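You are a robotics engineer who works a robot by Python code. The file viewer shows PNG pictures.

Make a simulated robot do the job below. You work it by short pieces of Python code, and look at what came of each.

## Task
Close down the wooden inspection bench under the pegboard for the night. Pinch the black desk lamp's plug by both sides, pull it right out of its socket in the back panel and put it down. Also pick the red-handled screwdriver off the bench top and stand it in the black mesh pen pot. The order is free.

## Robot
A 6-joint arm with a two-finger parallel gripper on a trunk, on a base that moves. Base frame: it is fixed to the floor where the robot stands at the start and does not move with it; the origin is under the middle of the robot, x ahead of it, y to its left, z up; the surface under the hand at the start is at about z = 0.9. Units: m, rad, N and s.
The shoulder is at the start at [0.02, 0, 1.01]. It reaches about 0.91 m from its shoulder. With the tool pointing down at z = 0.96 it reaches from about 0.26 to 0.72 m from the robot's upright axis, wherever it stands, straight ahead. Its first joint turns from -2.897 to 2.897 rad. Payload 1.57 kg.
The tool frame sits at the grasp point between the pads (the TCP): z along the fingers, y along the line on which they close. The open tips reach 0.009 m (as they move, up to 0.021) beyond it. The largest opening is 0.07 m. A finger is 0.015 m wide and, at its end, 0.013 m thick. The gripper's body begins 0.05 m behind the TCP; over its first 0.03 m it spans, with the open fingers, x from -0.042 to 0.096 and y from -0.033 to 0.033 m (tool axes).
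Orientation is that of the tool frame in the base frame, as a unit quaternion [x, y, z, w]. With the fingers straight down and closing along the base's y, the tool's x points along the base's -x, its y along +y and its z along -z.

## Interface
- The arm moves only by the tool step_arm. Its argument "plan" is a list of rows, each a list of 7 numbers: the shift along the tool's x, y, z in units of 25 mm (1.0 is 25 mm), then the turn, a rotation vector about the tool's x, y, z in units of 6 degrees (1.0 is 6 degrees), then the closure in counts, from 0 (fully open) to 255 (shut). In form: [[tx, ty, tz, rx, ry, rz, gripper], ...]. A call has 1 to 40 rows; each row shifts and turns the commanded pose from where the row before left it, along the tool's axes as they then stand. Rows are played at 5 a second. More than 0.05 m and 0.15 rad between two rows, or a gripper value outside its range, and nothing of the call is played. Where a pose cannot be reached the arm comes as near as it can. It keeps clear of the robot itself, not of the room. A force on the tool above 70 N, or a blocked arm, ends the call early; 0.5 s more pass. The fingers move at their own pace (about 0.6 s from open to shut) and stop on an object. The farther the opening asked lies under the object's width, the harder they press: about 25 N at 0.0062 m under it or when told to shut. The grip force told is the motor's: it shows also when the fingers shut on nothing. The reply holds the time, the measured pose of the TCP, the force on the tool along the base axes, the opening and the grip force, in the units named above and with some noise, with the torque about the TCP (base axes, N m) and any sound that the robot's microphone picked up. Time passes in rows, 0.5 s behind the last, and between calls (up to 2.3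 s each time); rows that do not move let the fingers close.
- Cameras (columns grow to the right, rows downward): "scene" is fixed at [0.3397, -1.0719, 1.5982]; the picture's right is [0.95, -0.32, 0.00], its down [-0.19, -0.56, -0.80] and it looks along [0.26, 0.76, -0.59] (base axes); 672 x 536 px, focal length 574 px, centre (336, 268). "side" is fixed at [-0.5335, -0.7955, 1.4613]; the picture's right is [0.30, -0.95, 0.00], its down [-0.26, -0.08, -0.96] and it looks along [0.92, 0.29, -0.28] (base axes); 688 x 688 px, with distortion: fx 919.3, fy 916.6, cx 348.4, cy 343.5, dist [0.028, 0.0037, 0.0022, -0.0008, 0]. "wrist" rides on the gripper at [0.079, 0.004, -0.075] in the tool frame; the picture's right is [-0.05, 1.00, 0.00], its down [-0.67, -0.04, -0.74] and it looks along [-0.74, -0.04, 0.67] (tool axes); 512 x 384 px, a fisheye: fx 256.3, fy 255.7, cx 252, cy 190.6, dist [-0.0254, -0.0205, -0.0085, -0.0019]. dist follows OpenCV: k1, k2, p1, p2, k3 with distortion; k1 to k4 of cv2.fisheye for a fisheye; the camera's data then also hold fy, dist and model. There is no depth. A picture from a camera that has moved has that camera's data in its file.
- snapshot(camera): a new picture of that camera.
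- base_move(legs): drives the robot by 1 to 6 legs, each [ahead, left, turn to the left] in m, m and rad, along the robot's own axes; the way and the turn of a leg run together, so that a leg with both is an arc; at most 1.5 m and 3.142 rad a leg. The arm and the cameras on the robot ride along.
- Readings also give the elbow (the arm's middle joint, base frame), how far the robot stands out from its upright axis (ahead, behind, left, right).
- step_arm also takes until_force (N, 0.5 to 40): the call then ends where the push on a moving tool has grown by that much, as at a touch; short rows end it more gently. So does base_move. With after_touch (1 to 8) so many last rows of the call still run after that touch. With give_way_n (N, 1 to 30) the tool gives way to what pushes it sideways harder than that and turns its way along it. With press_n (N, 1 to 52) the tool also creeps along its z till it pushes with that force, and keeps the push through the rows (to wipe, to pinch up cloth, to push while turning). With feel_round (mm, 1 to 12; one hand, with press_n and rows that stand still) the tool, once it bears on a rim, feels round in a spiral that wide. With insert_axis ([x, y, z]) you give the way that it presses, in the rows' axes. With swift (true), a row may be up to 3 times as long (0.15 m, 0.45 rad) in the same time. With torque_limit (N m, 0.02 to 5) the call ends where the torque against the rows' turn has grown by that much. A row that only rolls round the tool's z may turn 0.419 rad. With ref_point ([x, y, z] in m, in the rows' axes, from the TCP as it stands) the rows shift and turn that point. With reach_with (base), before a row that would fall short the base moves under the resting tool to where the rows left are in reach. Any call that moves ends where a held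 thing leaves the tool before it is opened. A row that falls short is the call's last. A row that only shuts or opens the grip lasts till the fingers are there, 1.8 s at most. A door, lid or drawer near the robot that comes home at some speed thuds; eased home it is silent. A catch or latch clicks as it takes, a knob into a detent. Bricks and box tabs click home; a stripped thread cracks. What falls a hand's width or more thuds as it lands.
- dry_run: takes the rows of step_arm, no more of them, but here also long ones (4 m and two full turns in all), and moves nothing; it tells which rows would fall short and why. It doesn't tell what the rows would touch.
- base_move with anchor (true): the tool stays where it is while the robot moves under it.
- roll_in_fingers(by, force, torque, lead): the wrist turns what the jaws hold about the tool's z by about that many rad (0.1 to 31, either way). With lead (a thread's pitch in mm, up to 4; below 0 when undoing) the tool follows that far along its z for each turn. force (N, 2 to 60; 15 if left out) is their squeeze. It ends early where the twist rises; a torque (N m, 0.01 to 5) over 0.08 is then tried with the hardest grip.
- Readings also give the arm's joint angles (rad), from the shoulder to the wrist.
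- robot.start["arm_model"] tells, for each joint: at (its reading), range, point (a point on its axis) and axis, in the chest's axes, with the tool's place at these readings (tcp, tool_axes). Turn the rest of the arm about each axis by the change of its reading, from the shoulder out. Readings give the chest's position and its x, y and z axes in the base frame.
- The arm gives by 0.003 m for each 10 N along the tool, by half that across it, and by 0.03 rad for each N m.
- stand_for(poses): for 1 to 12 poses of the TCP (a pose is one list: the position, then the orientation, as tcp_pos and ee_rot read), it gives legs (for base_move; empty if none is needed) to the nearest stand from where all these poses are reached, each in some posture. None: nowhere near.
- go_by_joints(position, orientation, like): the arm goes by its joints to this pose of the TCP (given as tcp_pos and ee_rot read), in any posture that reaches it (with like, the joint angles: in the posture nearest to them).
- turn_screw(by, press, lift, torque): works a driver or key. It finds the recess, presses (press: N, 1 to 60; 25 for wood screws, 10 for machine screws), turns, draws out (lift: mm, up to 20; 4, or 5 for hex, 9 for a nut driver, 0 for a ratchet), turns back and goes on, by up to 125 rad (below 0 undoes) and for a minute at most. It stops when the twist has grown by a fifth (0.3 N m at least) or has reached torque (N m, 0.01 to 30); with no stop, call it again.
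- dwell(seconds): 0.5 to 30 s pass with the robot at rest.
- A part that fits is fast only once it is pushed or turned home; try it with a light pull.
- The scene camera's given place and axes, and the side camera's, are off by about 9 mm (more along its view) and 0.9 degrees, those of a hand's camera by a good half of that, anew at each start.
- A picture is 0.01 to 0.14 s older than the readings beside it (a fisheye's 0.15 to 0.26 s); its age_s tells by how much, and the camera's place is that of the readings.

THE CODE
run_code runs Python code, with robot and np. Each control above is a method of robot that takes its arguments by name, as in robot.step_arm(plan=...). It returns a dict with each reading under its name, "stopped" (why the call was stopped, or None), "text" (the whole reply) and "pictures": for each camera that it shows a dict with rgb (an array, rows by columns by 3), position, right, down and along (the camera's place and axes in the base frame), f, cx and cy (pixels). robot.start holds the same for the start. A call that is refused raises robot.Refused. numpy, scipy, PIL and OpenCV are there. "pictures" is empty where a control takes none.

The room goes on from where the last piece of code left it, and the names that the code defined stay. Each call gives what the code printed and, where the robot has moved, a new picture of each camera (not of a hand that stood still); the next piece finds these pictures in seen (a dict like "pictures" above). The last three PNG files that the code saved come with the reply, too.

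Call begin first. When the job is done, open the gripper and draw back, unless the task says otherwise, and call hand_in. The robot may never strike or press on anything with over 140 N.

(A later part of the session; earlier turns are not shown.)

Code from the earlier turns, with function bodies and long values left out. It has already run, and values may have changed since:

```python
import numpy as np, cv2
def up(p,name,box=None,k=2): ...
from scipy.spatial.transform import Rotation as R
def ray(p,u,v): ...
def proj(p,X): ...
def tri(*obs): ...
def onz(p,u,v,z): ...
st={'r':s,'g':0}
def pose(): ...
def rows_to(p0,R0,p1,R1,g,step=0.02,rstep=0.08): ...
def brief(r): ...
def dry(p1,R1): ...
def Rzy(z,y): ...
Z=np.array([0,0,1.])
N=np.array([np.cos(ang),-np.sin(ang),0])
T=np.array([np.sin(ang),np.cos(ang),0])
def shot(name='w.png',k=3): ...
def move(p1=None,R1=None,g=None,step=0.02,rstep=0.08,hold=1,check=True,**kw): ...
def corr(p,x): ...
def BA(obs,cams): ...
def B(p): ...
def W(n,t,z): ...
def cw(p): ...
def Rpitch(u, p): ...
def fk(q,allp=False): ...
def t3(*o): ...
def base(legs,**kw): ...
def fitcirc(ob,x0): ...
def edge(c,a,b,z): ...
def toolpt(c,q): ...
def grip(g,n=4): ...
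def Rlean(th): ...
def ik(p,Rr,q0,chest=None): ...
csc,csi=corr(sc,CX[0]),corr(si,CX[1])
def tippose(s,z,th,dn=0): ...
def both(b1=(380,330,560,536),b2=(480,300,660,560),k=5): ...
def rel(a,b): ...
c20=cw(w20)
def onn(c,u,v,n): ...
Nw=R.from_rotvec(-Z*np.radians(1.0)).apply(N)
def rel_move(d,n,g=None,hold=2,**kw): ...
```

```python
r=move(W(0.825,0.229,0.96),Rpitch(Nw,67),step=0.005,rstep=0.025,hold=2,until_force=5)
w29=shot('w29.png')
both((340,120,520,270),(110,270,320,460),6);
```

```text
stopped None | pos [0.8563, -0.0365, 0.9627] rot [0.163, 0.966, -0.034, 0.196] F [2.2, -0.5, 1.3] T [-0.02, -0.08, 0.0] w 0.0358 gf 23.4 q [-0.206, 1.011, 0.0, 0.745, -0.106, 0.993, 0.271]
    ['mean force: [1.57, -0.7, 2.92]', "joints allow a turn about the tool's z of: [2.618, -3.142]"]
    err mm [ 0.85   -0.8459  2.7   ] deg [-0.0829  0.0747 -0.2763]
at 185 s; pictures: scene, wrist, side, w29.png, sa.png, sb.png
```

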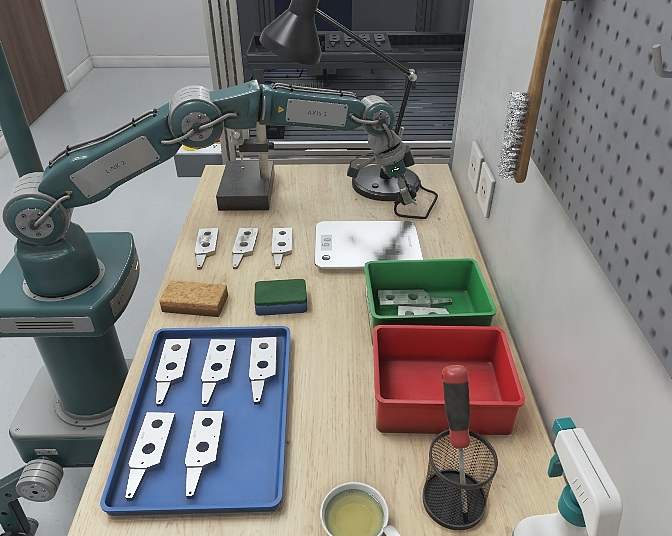

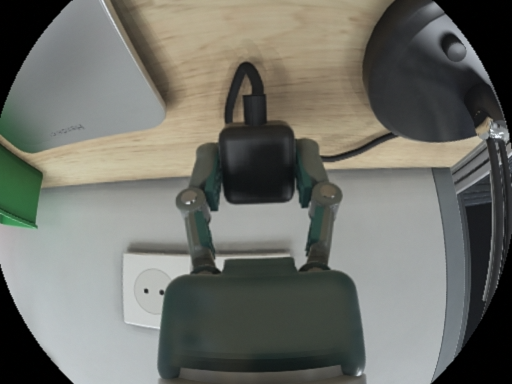

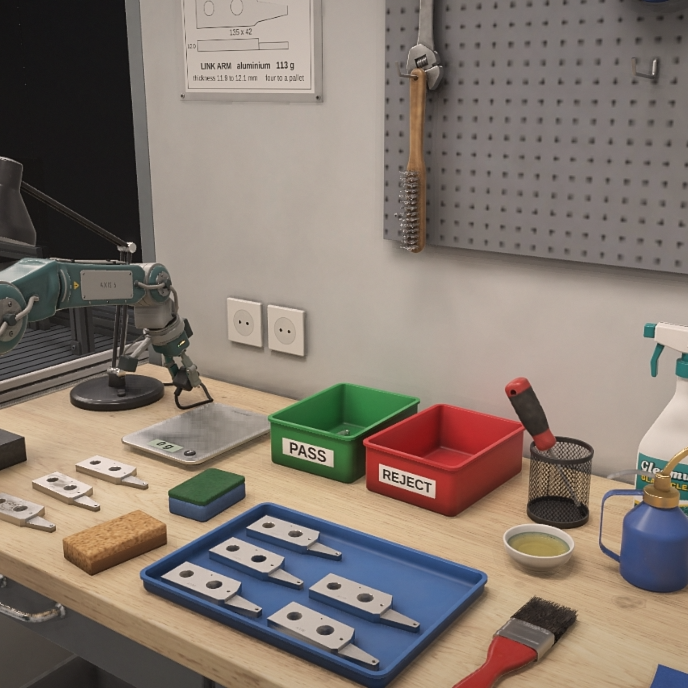

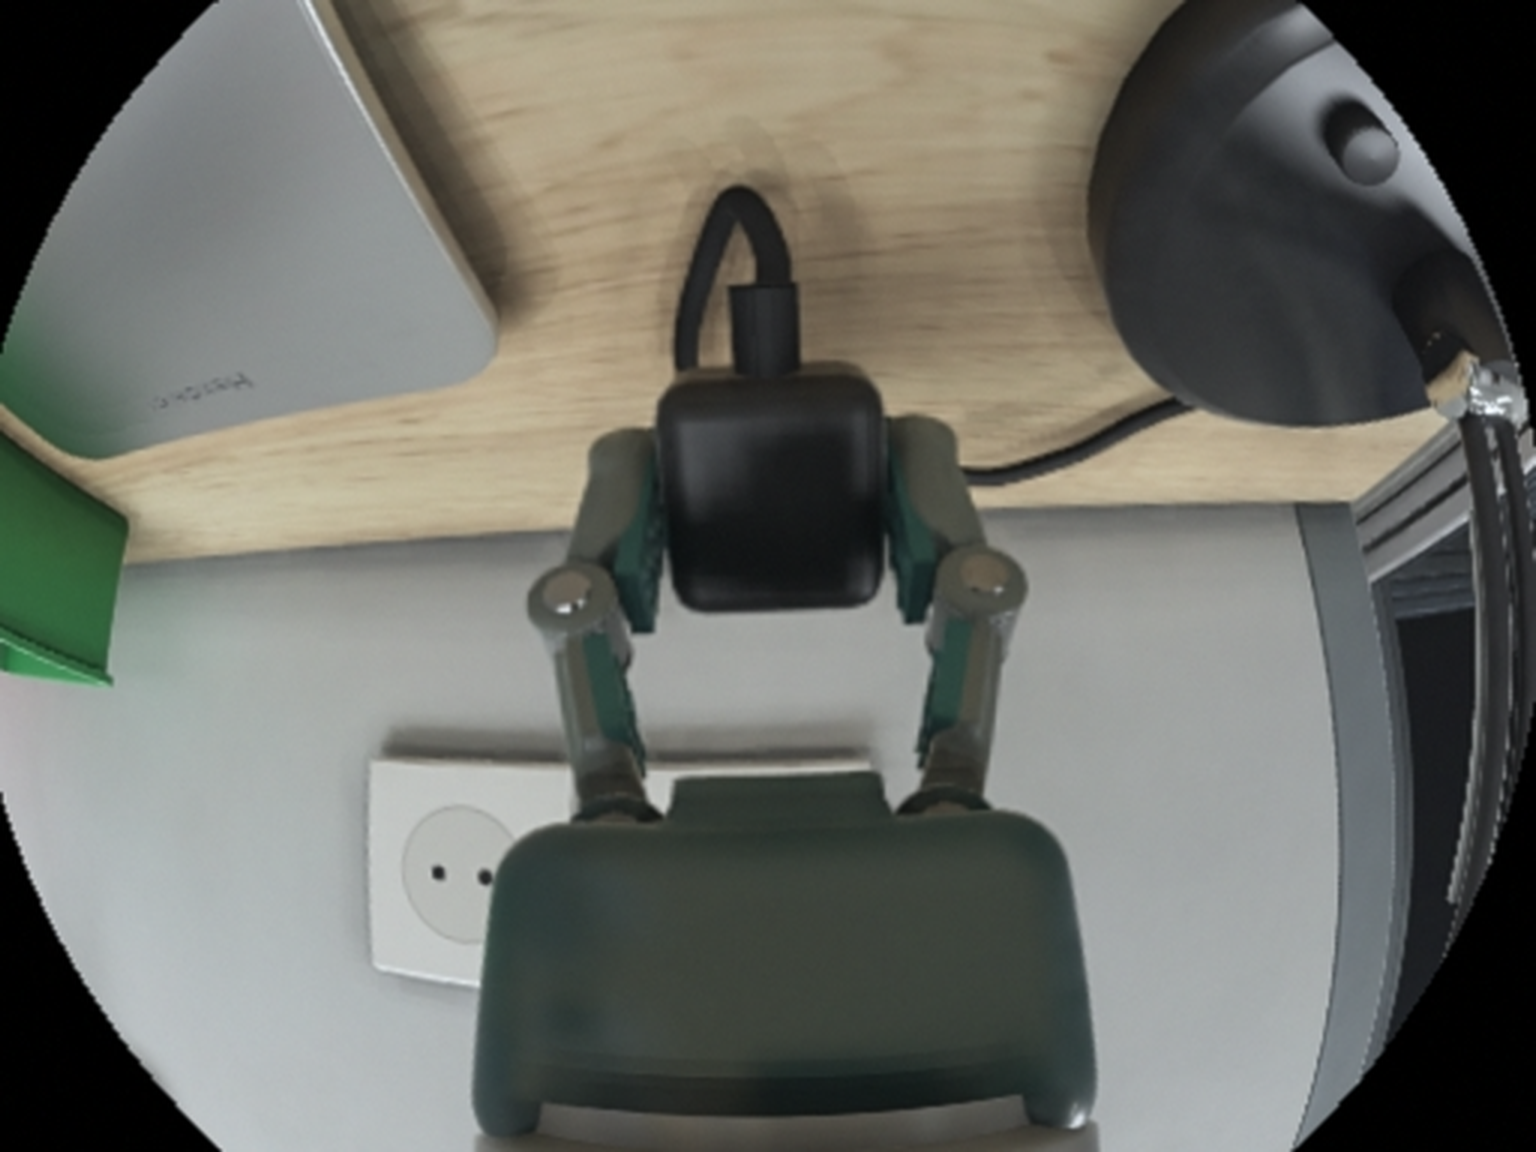

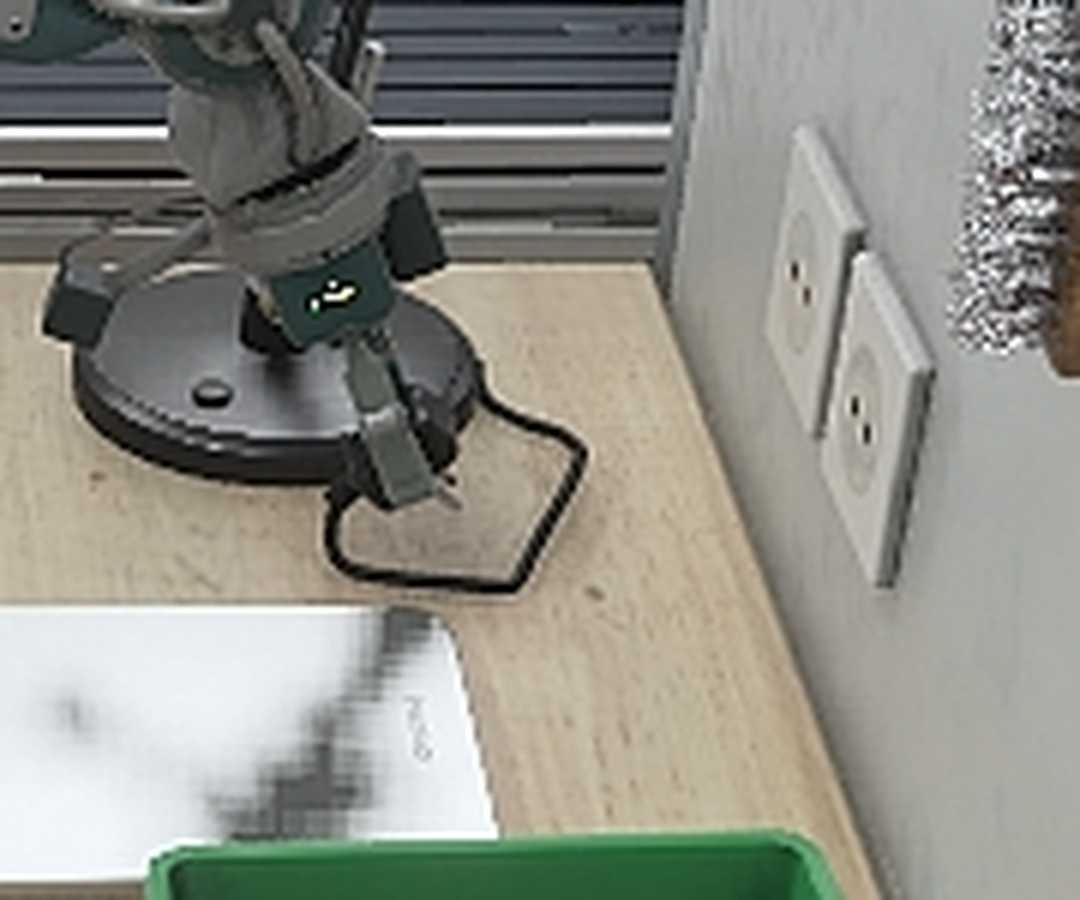

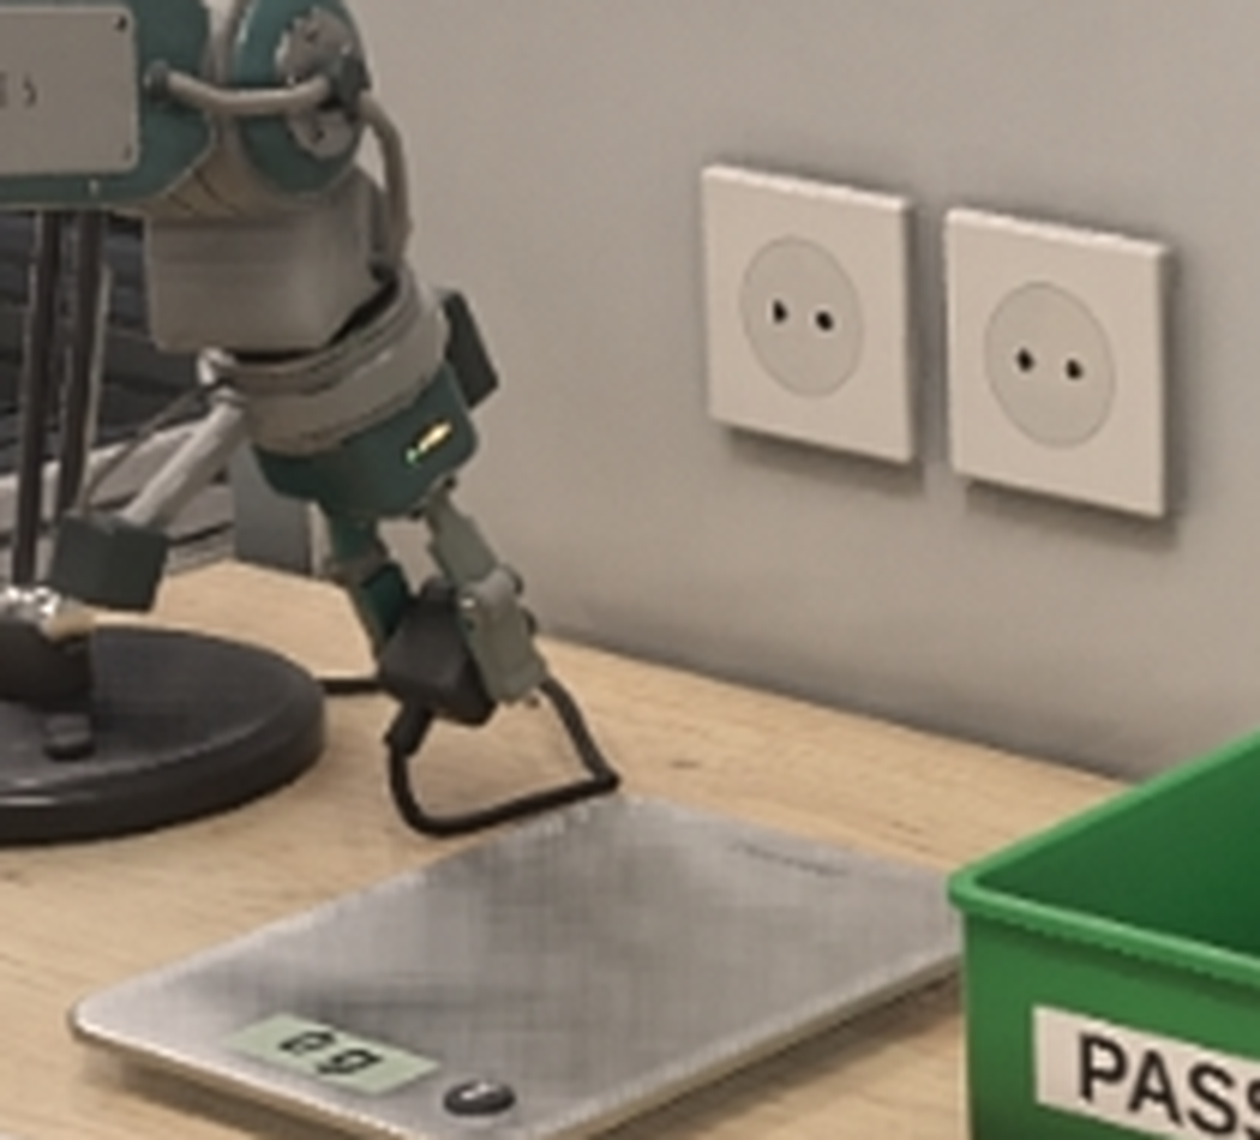

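```python
def rel6(a,b): 
    X,e=tri((csc,340+a[0]/6,120+a[1]/6),(csi,110+b[0]/6,270+b[1]/6));return B(X),e
print('foot',rel6((345,574),(425,828)),'bend2',rel6((516,586),(615,782)),'relief end',rel6((335,505),(400,745)),'pin',rel6((458,506),(537,705)))
for d in [N*0.007+T*0.003-Z*0.004,N*0.006+T*0.003-Z*0.006,N*0.004+T*0.002-Z*0.006]:
    r=rel_move(d,4,hold=3,until_force=6)
    if r['stopped']: break
w30=shot('w30.png')
both((340,120,520,270),(110,270,320,460),6);
```

```text
foot (array([0.8154, 0.2236, 0.8991]), array([0.0014, 0.0014])) bend2 (array([0.8795, 0.2092, 0.8995]), array([0.0007, 0.0007])) relief end (array([0.8102, 0.227 , 0.9268]), array([0.0006, 0.0006])) pin (array([0.8557, 0.2168, 0.9299]), array([0.0011, 0.0011]))
stopped None | pos [0.8645, -0.034, 0.958] rot [0.164, 0.966, -0.033, 0.196] F [1.1, 0.6, 5.5] T [0.0, 0.01, 0.02] w 0.0358 gf 23.6 q [-0.208, 1.063, 0.0, 0.654, -0.105, 1.035, 0.269]
    ['mean force: [0.99, 0.22, 4.9]', "joints allow a turn about the tool's z of: [2.618, -3.142]"]
   B [0.8331 0.2334 0.958 ] F bench [0.8623 0.909  5.5   ]
stopped None | pos [0.8708, -0.0333, 0.9549] rot [0.164, 0.966, -0.033, 0.195] F [1.1, 1.5, 6.8] T [0.04, 0.08, -0.03] w 0.0358 gf 23.7 q [-0.211, 1.103, 0.0, 0.59, -0.103, 1.061, 0.269]
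    ['mean force: [1.37, 1.37, 6.94]', "joints allow a turn about the tool's z of: [2.618, -3.142]"]
   B [0.8389 0.236  0.9549] F bench [0.5857 1.7655 6.8   ]
stopped None | pos [0.8748, -0.033, 0.9487] rot [0.164, 0.967, -0.033, 0.195] F [3.2, 1.7, 8.3] T [0.09, 0.11, -0.04] w 0.0358 gf 23.1 q [-0.211, 1.136, 0.0, 0.541, -0.101, 1.075, 0.271]
    ['mean force: [2.41, 2.38, 8.59]', "joints allow a turn about the tool's z of: [2.618, -3.142]"]
   B [0.8426 0.2375 0.9487] F bench [2.5226 2.6013 8.3   ]
at 190 s; pictures: scene, wrist, side, w30.png, sa.png, sb.png
```

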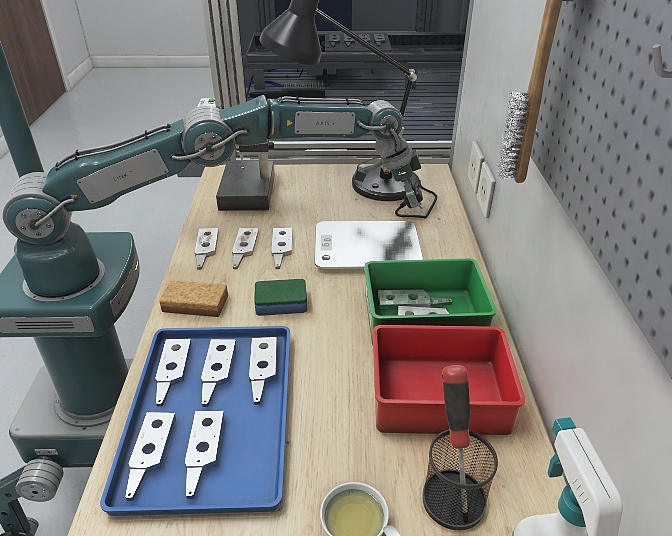

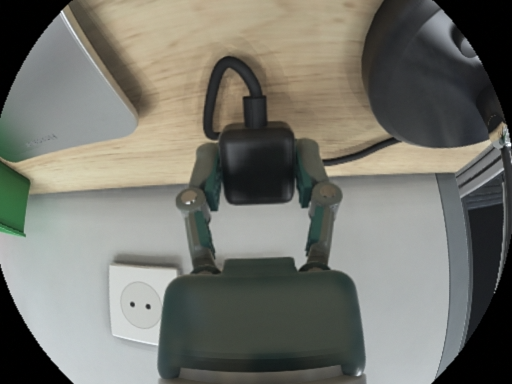

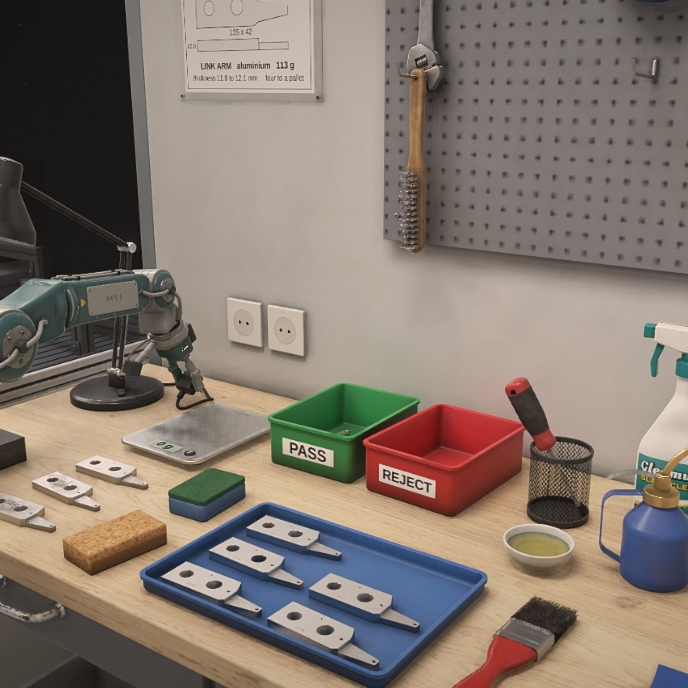

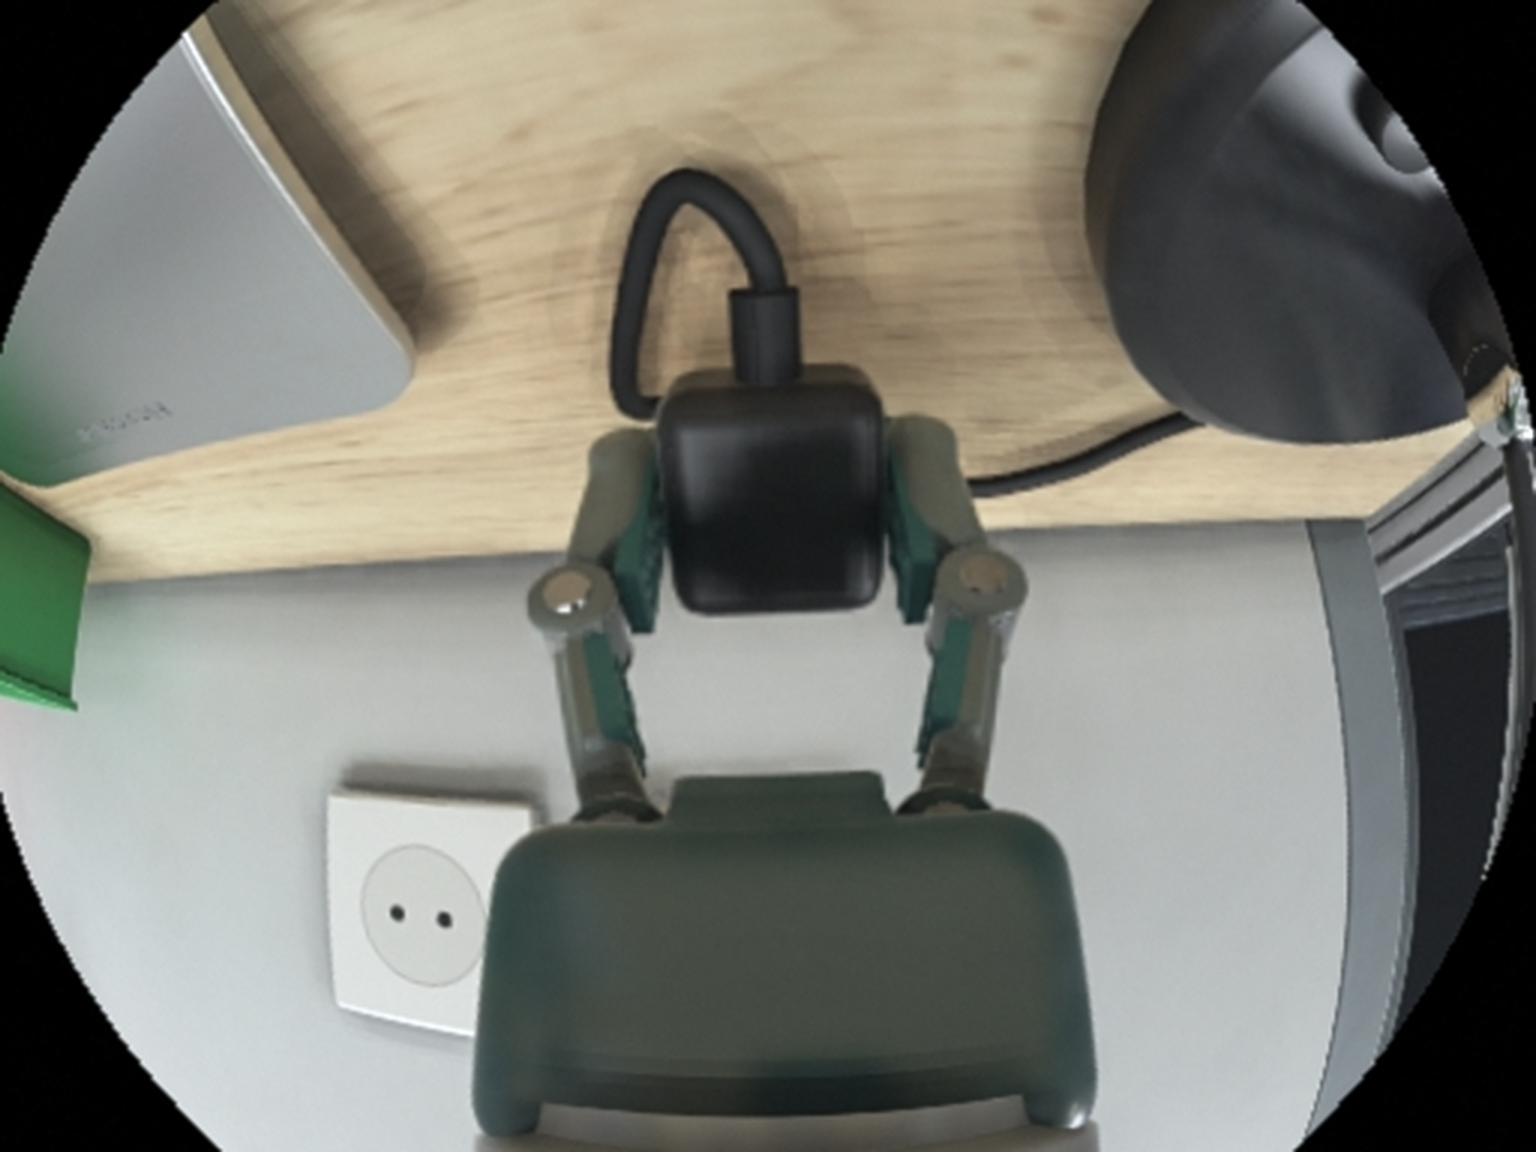

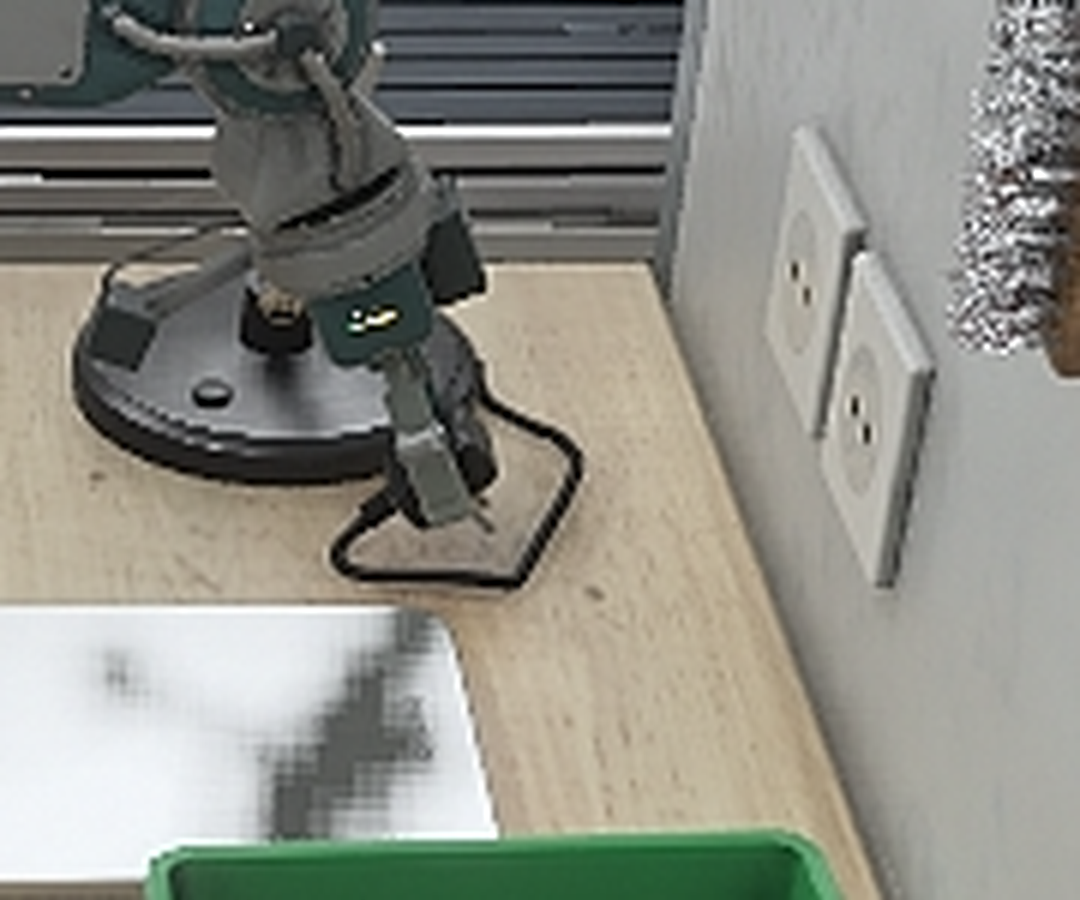

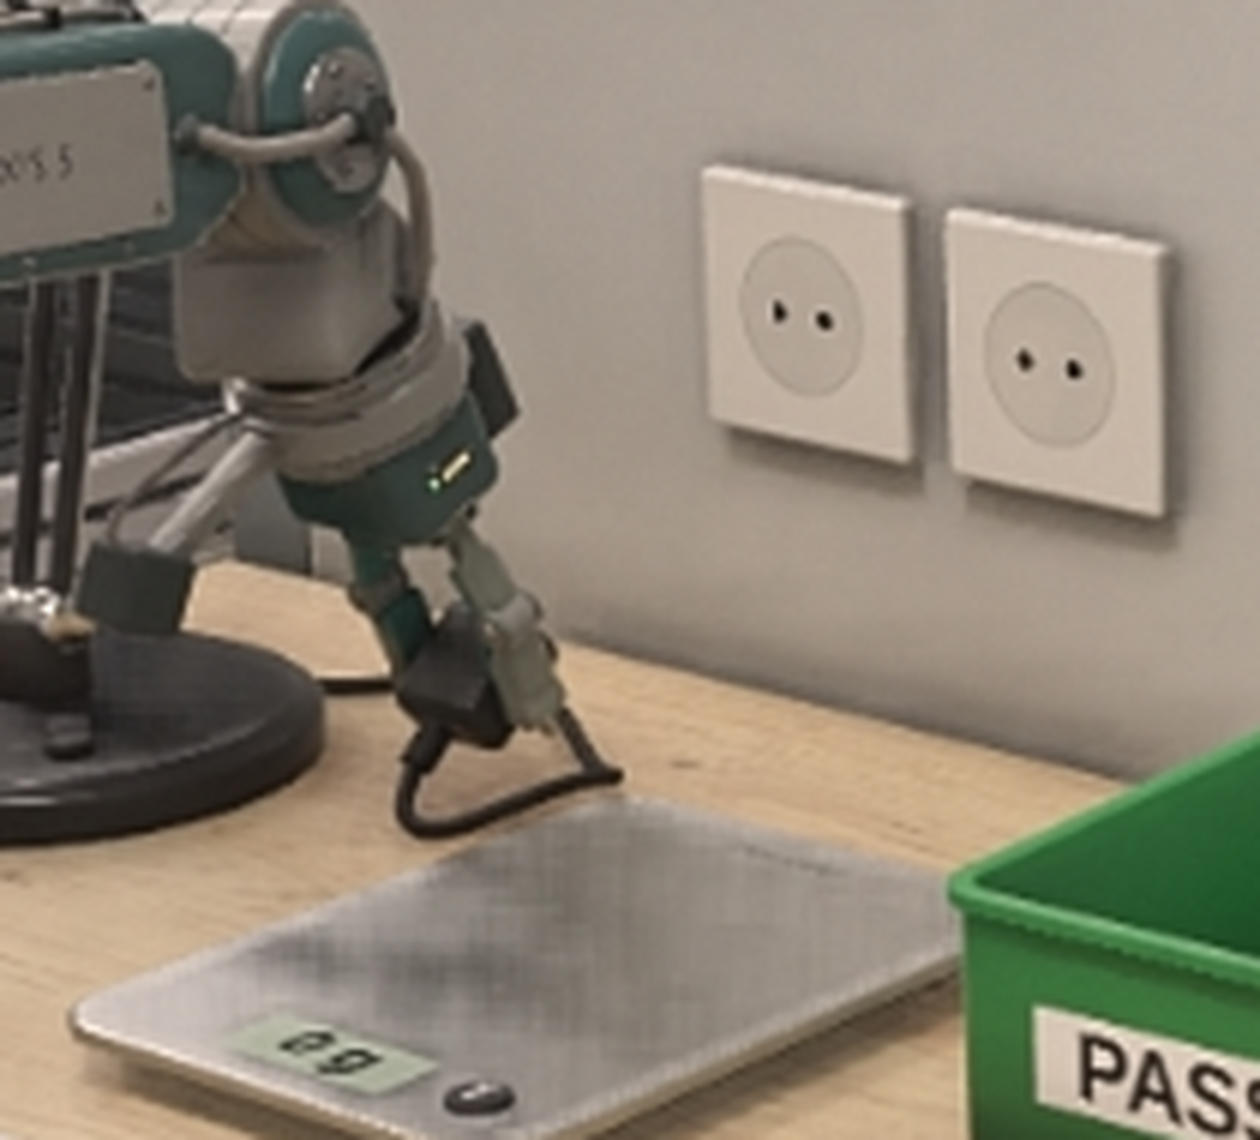

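```python
r=robot.dwell(seconds=2);st['r']=r;brief(r)
for d in [Z*0.005,Z*0.005,Z*0.008,Z*0.012,Z*0.02]:
    r=rel_move(d,3,hold=5)
w31=shot('w31.png')
both((340,120,520,270),(110,270,320,460),6);
```

```text
stopped None | pos [0.8748, -0.033, 0.9487] rot [0.164, 0.967, -0.033, 0.195] F [1.6, 2.7, 7.6] T [0.05, 0.12, -0.06] w 0.0358 gf 23.6 q [-0.211, 1.136, 0.0, 0.543, -0.101, 1.075, 0.271]
    ['mean force: [2.38, 1.88, 8.04]']
stopped None | pos [0.8755, -0.0338, 0.9504] rot [0.164, 0.967, -0.033, 0.194] F [-0.5, -0.2, 4.7] T [-0.01, 0.13, 0.0] w 0.0358 gf 23.4 q [-0.211, 1.141, 0.0, 0.524, -0.103, 1.091, 0.267]
    ['mean force: [0.02, -0.32, 4.5]', "joints allow a turn about the tool's z of: [2.618, -3.142]"]
   B [0.8435 0.2369 0.9504] F bench [-0.4143 -0.344   4.7   ]
stopped None | pos [0.8746, -0.0334, 0.9544] rot [0.163, 0.967, -0.034, 0.194] F [-0.1, -2.0, 1.5] T [-0.08, 0.09, 0.04] w 0.0358 gf 23.5 q [-0.213, 1.134, 0.0, 0.529, -0.105, 1.093, 0.267]
    ['mean force: [-0.39, -1.28, 1.49]', "joints allow a turn about the tool's z of: [2.618, -3.142]"]
   B [0.8425 0.237  0.9544] F bench [ 0.5196 -1.9339  1.5   ]
stopped None | pos [0.8746, -0.0315, 0.9621] rot [0.163, 0.967, -0.033, 0.195] F [-0.3, -0.1, 0.0] T [-0.03, 0.03, -0.02] w 0.0358 gf 22.9 q [-0.213, 1.136, 0.0, 0.501, -0.103, 1.115, 0.265]
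    ['mean force: [0.41, -0.39, 0.02]', "joints allow a turn about the tool's z of: [2.618, -3.142]"]
   B [0.8419 0.2388 0.9621] F bench [-0.2547 -0.1874  0.    ]
stopped None | pos [0.8734, -0.0335, 0.9751] rot [0.164, 0.966, -0.034, 0.195] F [0.7, -1.0, -0.4] T [-0.03, -0.01, -0.05] w 0.0358 gf 23.2 q [-0.213, 1.133, 0.0, 0.476, -0.101, 1.145, 0.262]
    ['mean force: [0.21, -0.51, -0.36]', "joints allow a turn about the tool's z of: [2.618, -3.142]"]
   B [0.8414 0.2366 0.9751] F bench [ 0.9735 -0.7364 -0.4   ]
stopped None | pos [0.8742, -0.0334, 0.9937] rot [0.164, 0.966, -0.034, 0.195] F [0.0, -0.3, -0.5] T [0.0, 0.02, -0.02] w 0.0358 gf 23.4 q [-0.213, 1.185, 0.0, 0.319, -0.096, 1.25, 0.251]
    ['mean force: [0.13, -0.35, 0.16]', "joints allow a turn about the tool's z of: [2.618, -3.142]"]
   B [0.8421 0.2369 0.9937] F bench [ 0.0922 -0.2855 -0.5   ]
at 201 s; pictures: scene, wrist, side, w31.png, sa.png, sb.png
```

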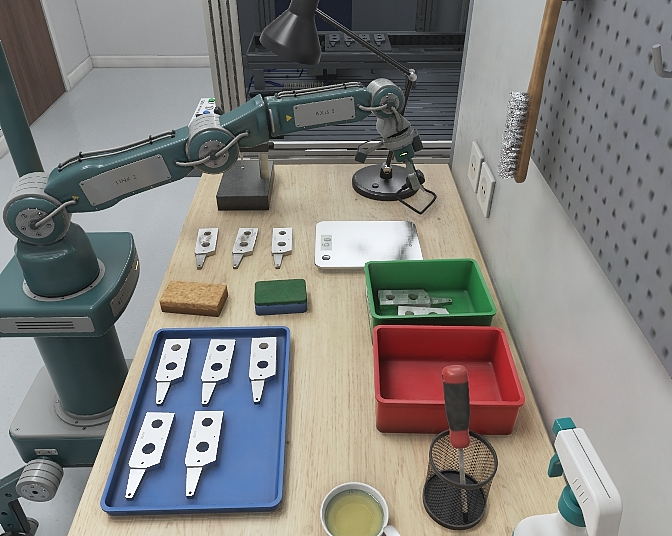

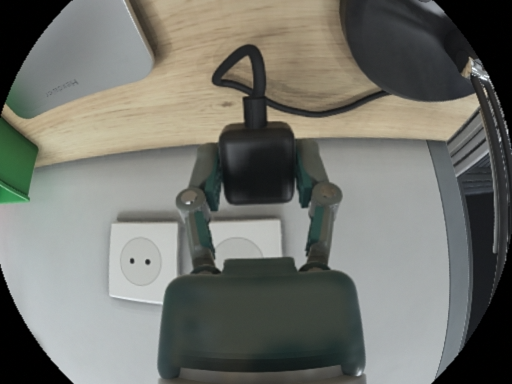

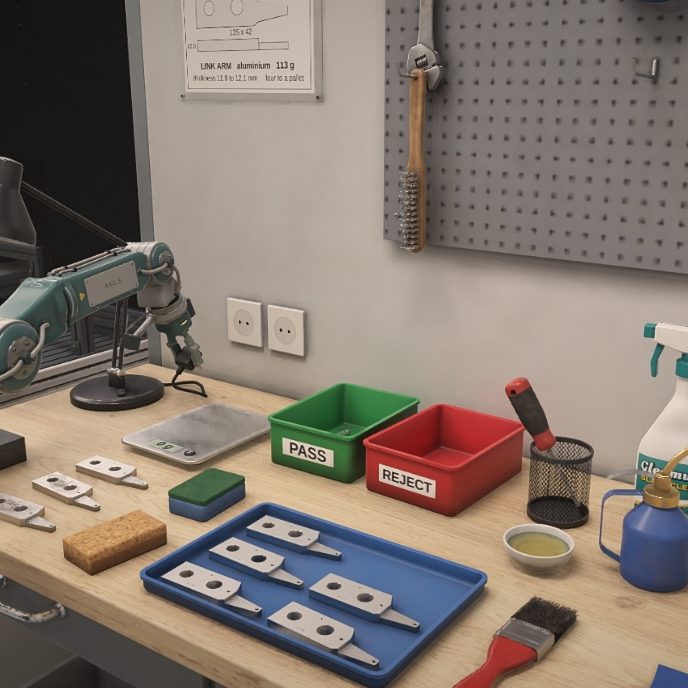

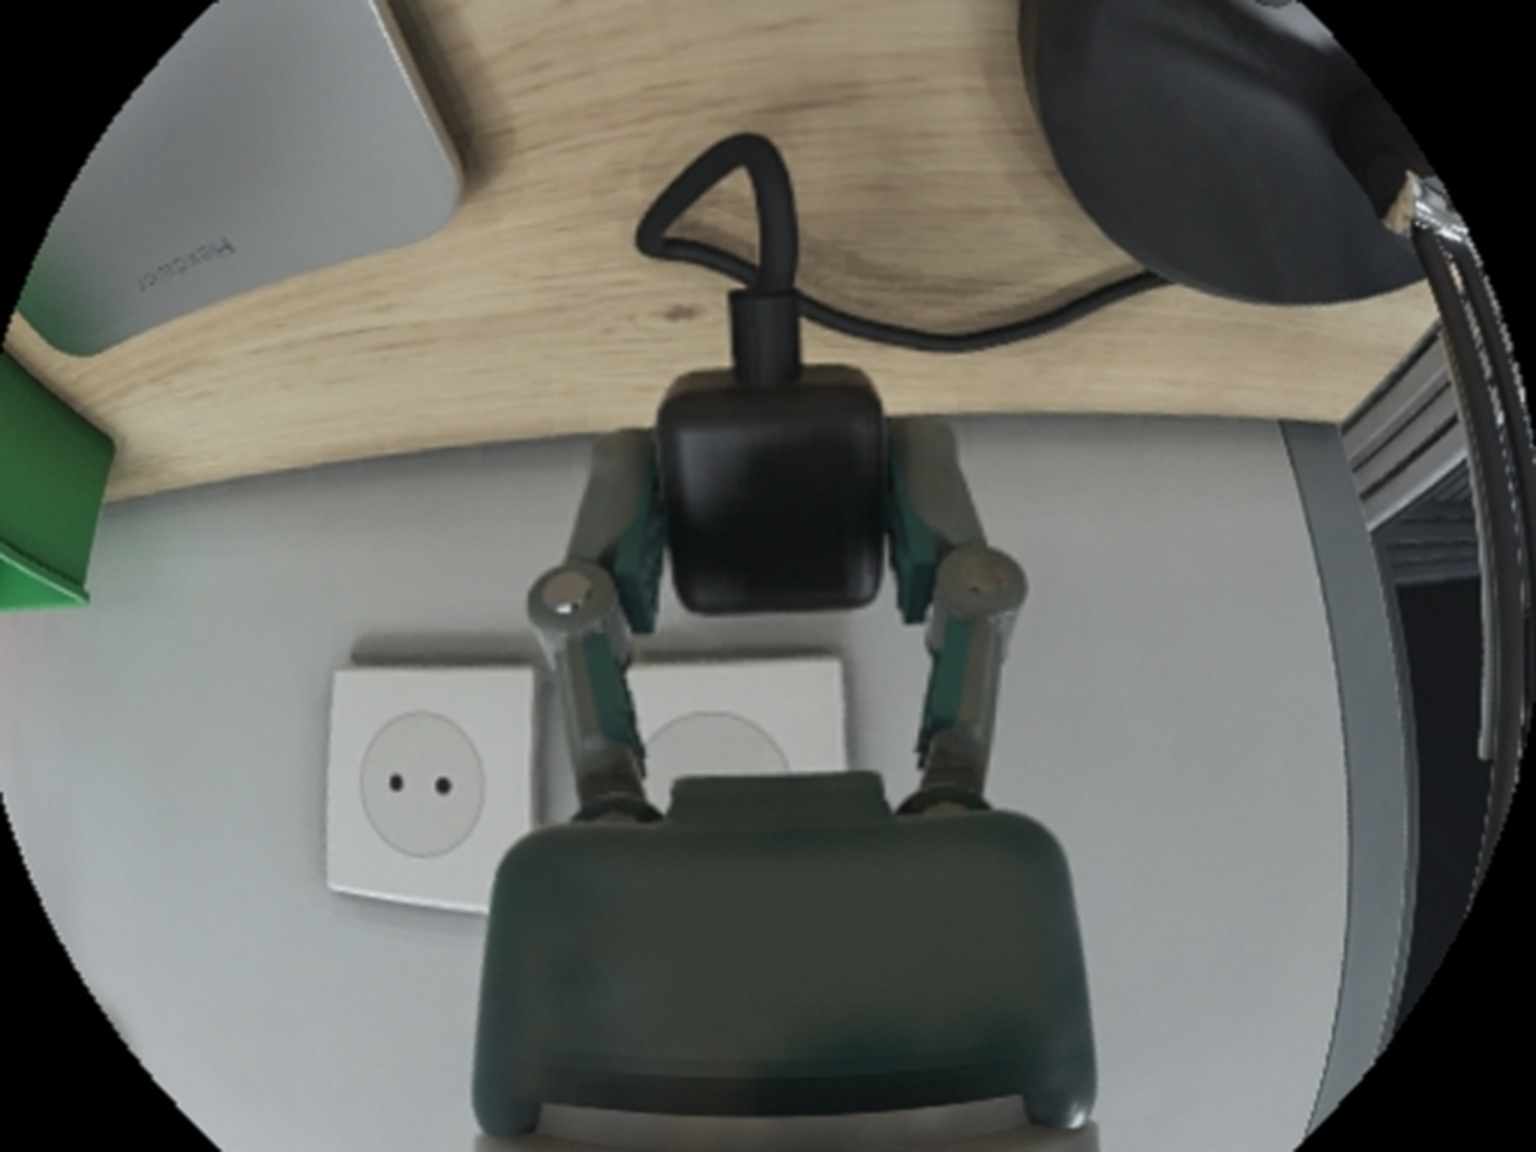

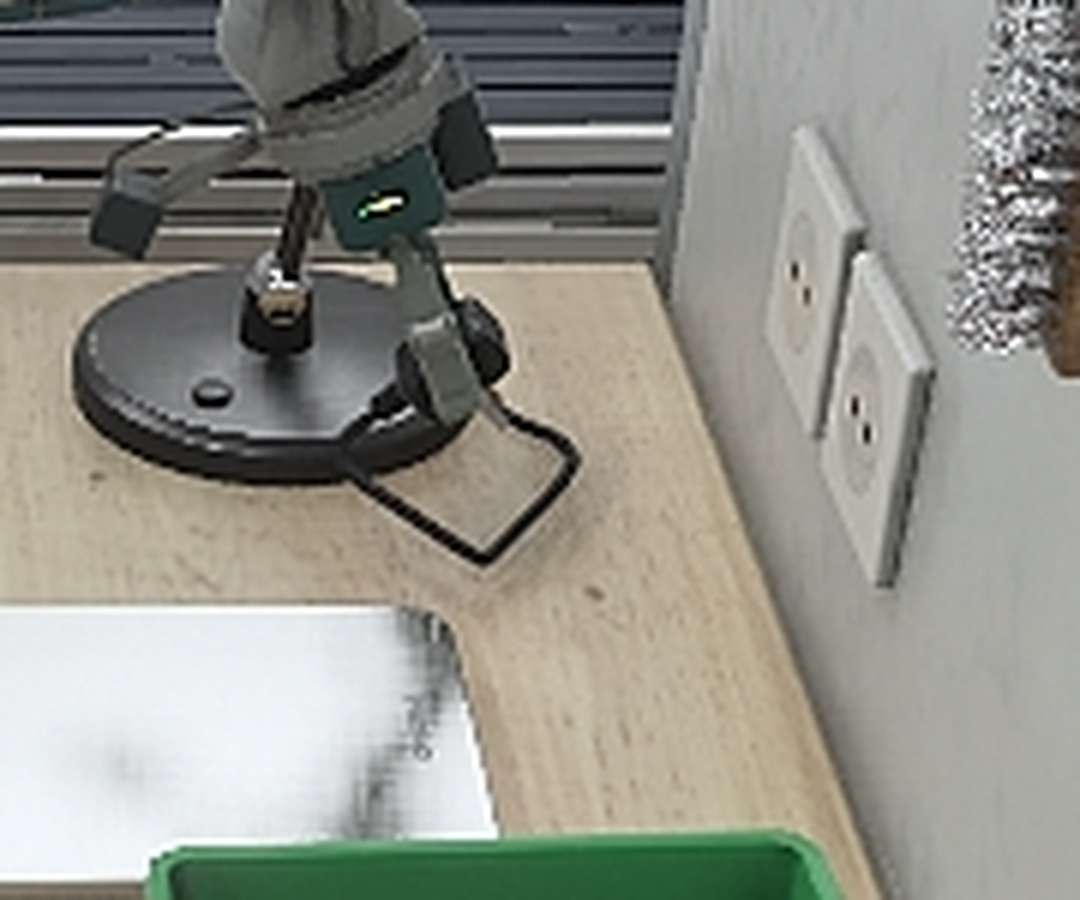

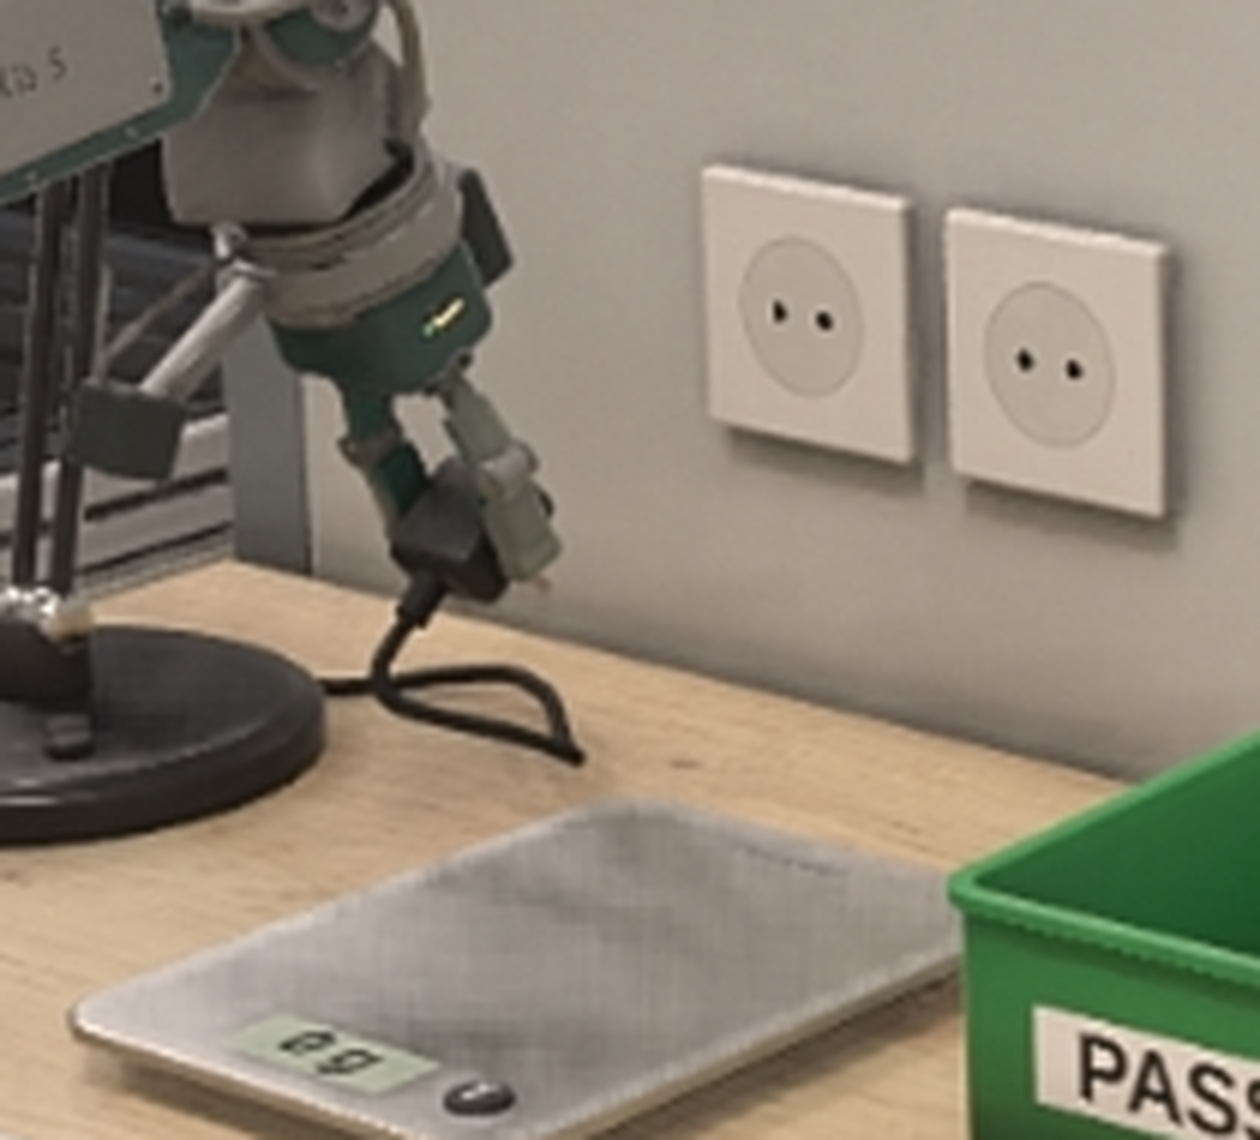

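```python
def Rplug(beta,gam,az=0):
    b,g=np.radians(beta),np.radians(gam)
    Ra=R.from_rotvec(-Z*np.radians(az));Tt,Nn=Ra.apply(T),Ra.apply(N)
    Rf=Tt*np.cos(g)-Z*np.sin(g);dn=-Z*np.cos(g)-Tt*np.sin(g);Pp=Nn*np.cos(b)+dn*np.sin(b)
    k=np.radians(24);z=Pp*np.cos(k)+Rf*np.sin(k);x=Rf*np.cos(k)-Pp*np.sin(k)
    return Rzy(z,np.cross(z,x))
k=np.radians(24);P_t=np.array([-np.sin(k),0,np.cos(k)]);Rf_t=np.array([np.cos(k),0,np.sin(k)]);Y_t=np.array([0,1.,0])
keypts={'pin':P_t*0.0425+Rf_t*0.0045-Y_t*0.0095,'edge':P_t*0.0235+Rf_t*0.021-Y_t*0.017,'tail':P_t*0.008+Rf_t*0.070,'ftip':np.array([0,-0.031,0.02]),'knuckle':np.array([0,-0.036,-0.014]),'cam':np.array([0.085,0.004,-0.075]),'wrist':np.array([0,0,-0.191])}
Rf_=Rplug(50,15,0);pf=W(0.897,0.11,0.94)
for n,v in keypts.items(): print(n,B(pf+Rf_.apply(v)))
p0,R0=pose();q=st['r']['joint angles']
p1=W(0.89,0.115,0.975)
for f in np.linspace(0,1,6):
    Ri=R0*R.from_rotvec((R0.inv()*Rf_).as_rotvec()*f);pi=p0+(p1-p0)*f
    q,e=ik(pi,Ri,q);print(f,q,round(e,4),'cam',B(pi+Ri.apply(keypts['cam'])),'tail',B(pi+Ri.apply(keypts['tail'])))
print(ik(pf,Rf_,q))
```

```text
pin [0.917  0.1043 0.9015]
edge [0.8991 0.1228 0.9066]
tail [0.9021 0.176  0.916 ]
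ftip [0.885  0.1091 0.9051]
knuckle [0.8612 0.101  0.9286]
cam [0.8338 0.1766 1.0066]
wrist [0.7848 0.0696 1.0892]
0.0 [-0.2101  1.1747  0.      0.3456 -0.0969  1.2327  0.2503] 0.0 cam [0.7348 0.2436 1.0298] tail [0.8001 0.2378 0.9372]
0.2 [-0.1561  1.1503  0.      0.4093 -0.0062  1.1585  0.4374] 0.0 cam [0.7473 0.2363 1.0273] tail [0.8127 0.2319 0.9346]
0.4 [-0.1047  1.1274  0.      0.4758  0.0826  1.0736  0.6186] 0.0 cam [0.7633 0.2276 1.0276] tail [0.8291 0.2245 0.9352]
0.6000000000000001 [-0.0569  1.1095  0.      0.5375  0.1682  0.9834  0.7958] 0.0 cam [0.7824 0.2162 1.0304] tail [0.8489 0.2142 0.9384]
0.8 [-0.0134  1.0979  0.      0.5907  0.2489  0.8913  0.9725] 0.0 cam [0.8039 0.2011 1.0353] tail [0.8712 0.1999 0.9439]
1.0 [0.025  1.0935 0.     0.6322 0.3213 0.8001 1.1538] 0.0 cam [0.8268 0.1816 1.0416] tail [0.8951 0.181  0.951 ]
(array([0.0318, 1.1594, 0.    , 0.6007, 0.3376, 0.7697, 1.1291]), np.float64(4.210754641250419e-09))
at 201 s; pictures: none, as the robot has not moved
```

```python
r=move(W(0.89,0.118,0.975),Rf_,step=0.005,rstep=0.035,hold=3,until_force=4)
w32=shot('w32.png')
both((340,140,520,290),(130,290,340,470),6);
```

```text
stopped None | pos [0.8839, -0.1608, 0.9764] rot [0.689, 0.645, 0.253, 0.214] F [-0.5, 0.1, 1.8] T [0.13, 0.0, 0.04] w 0.0358 gf 23.6 q [0.021, 1.098, 0.0, 0.614, 0.325, 0.815, 1.159]
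    ['mean force: [-0.66, -0.04, 0.98]', "joints allow a turn about the tool's z of: [1.745, -4.189]"]
    err mm [0.7129 0.4593 1.4   ] deg [ 0.4587 -0.0478  0.3849]
at 211 s; pictures: scene, wrist, side, w32.png, sa.png, sb.png
```

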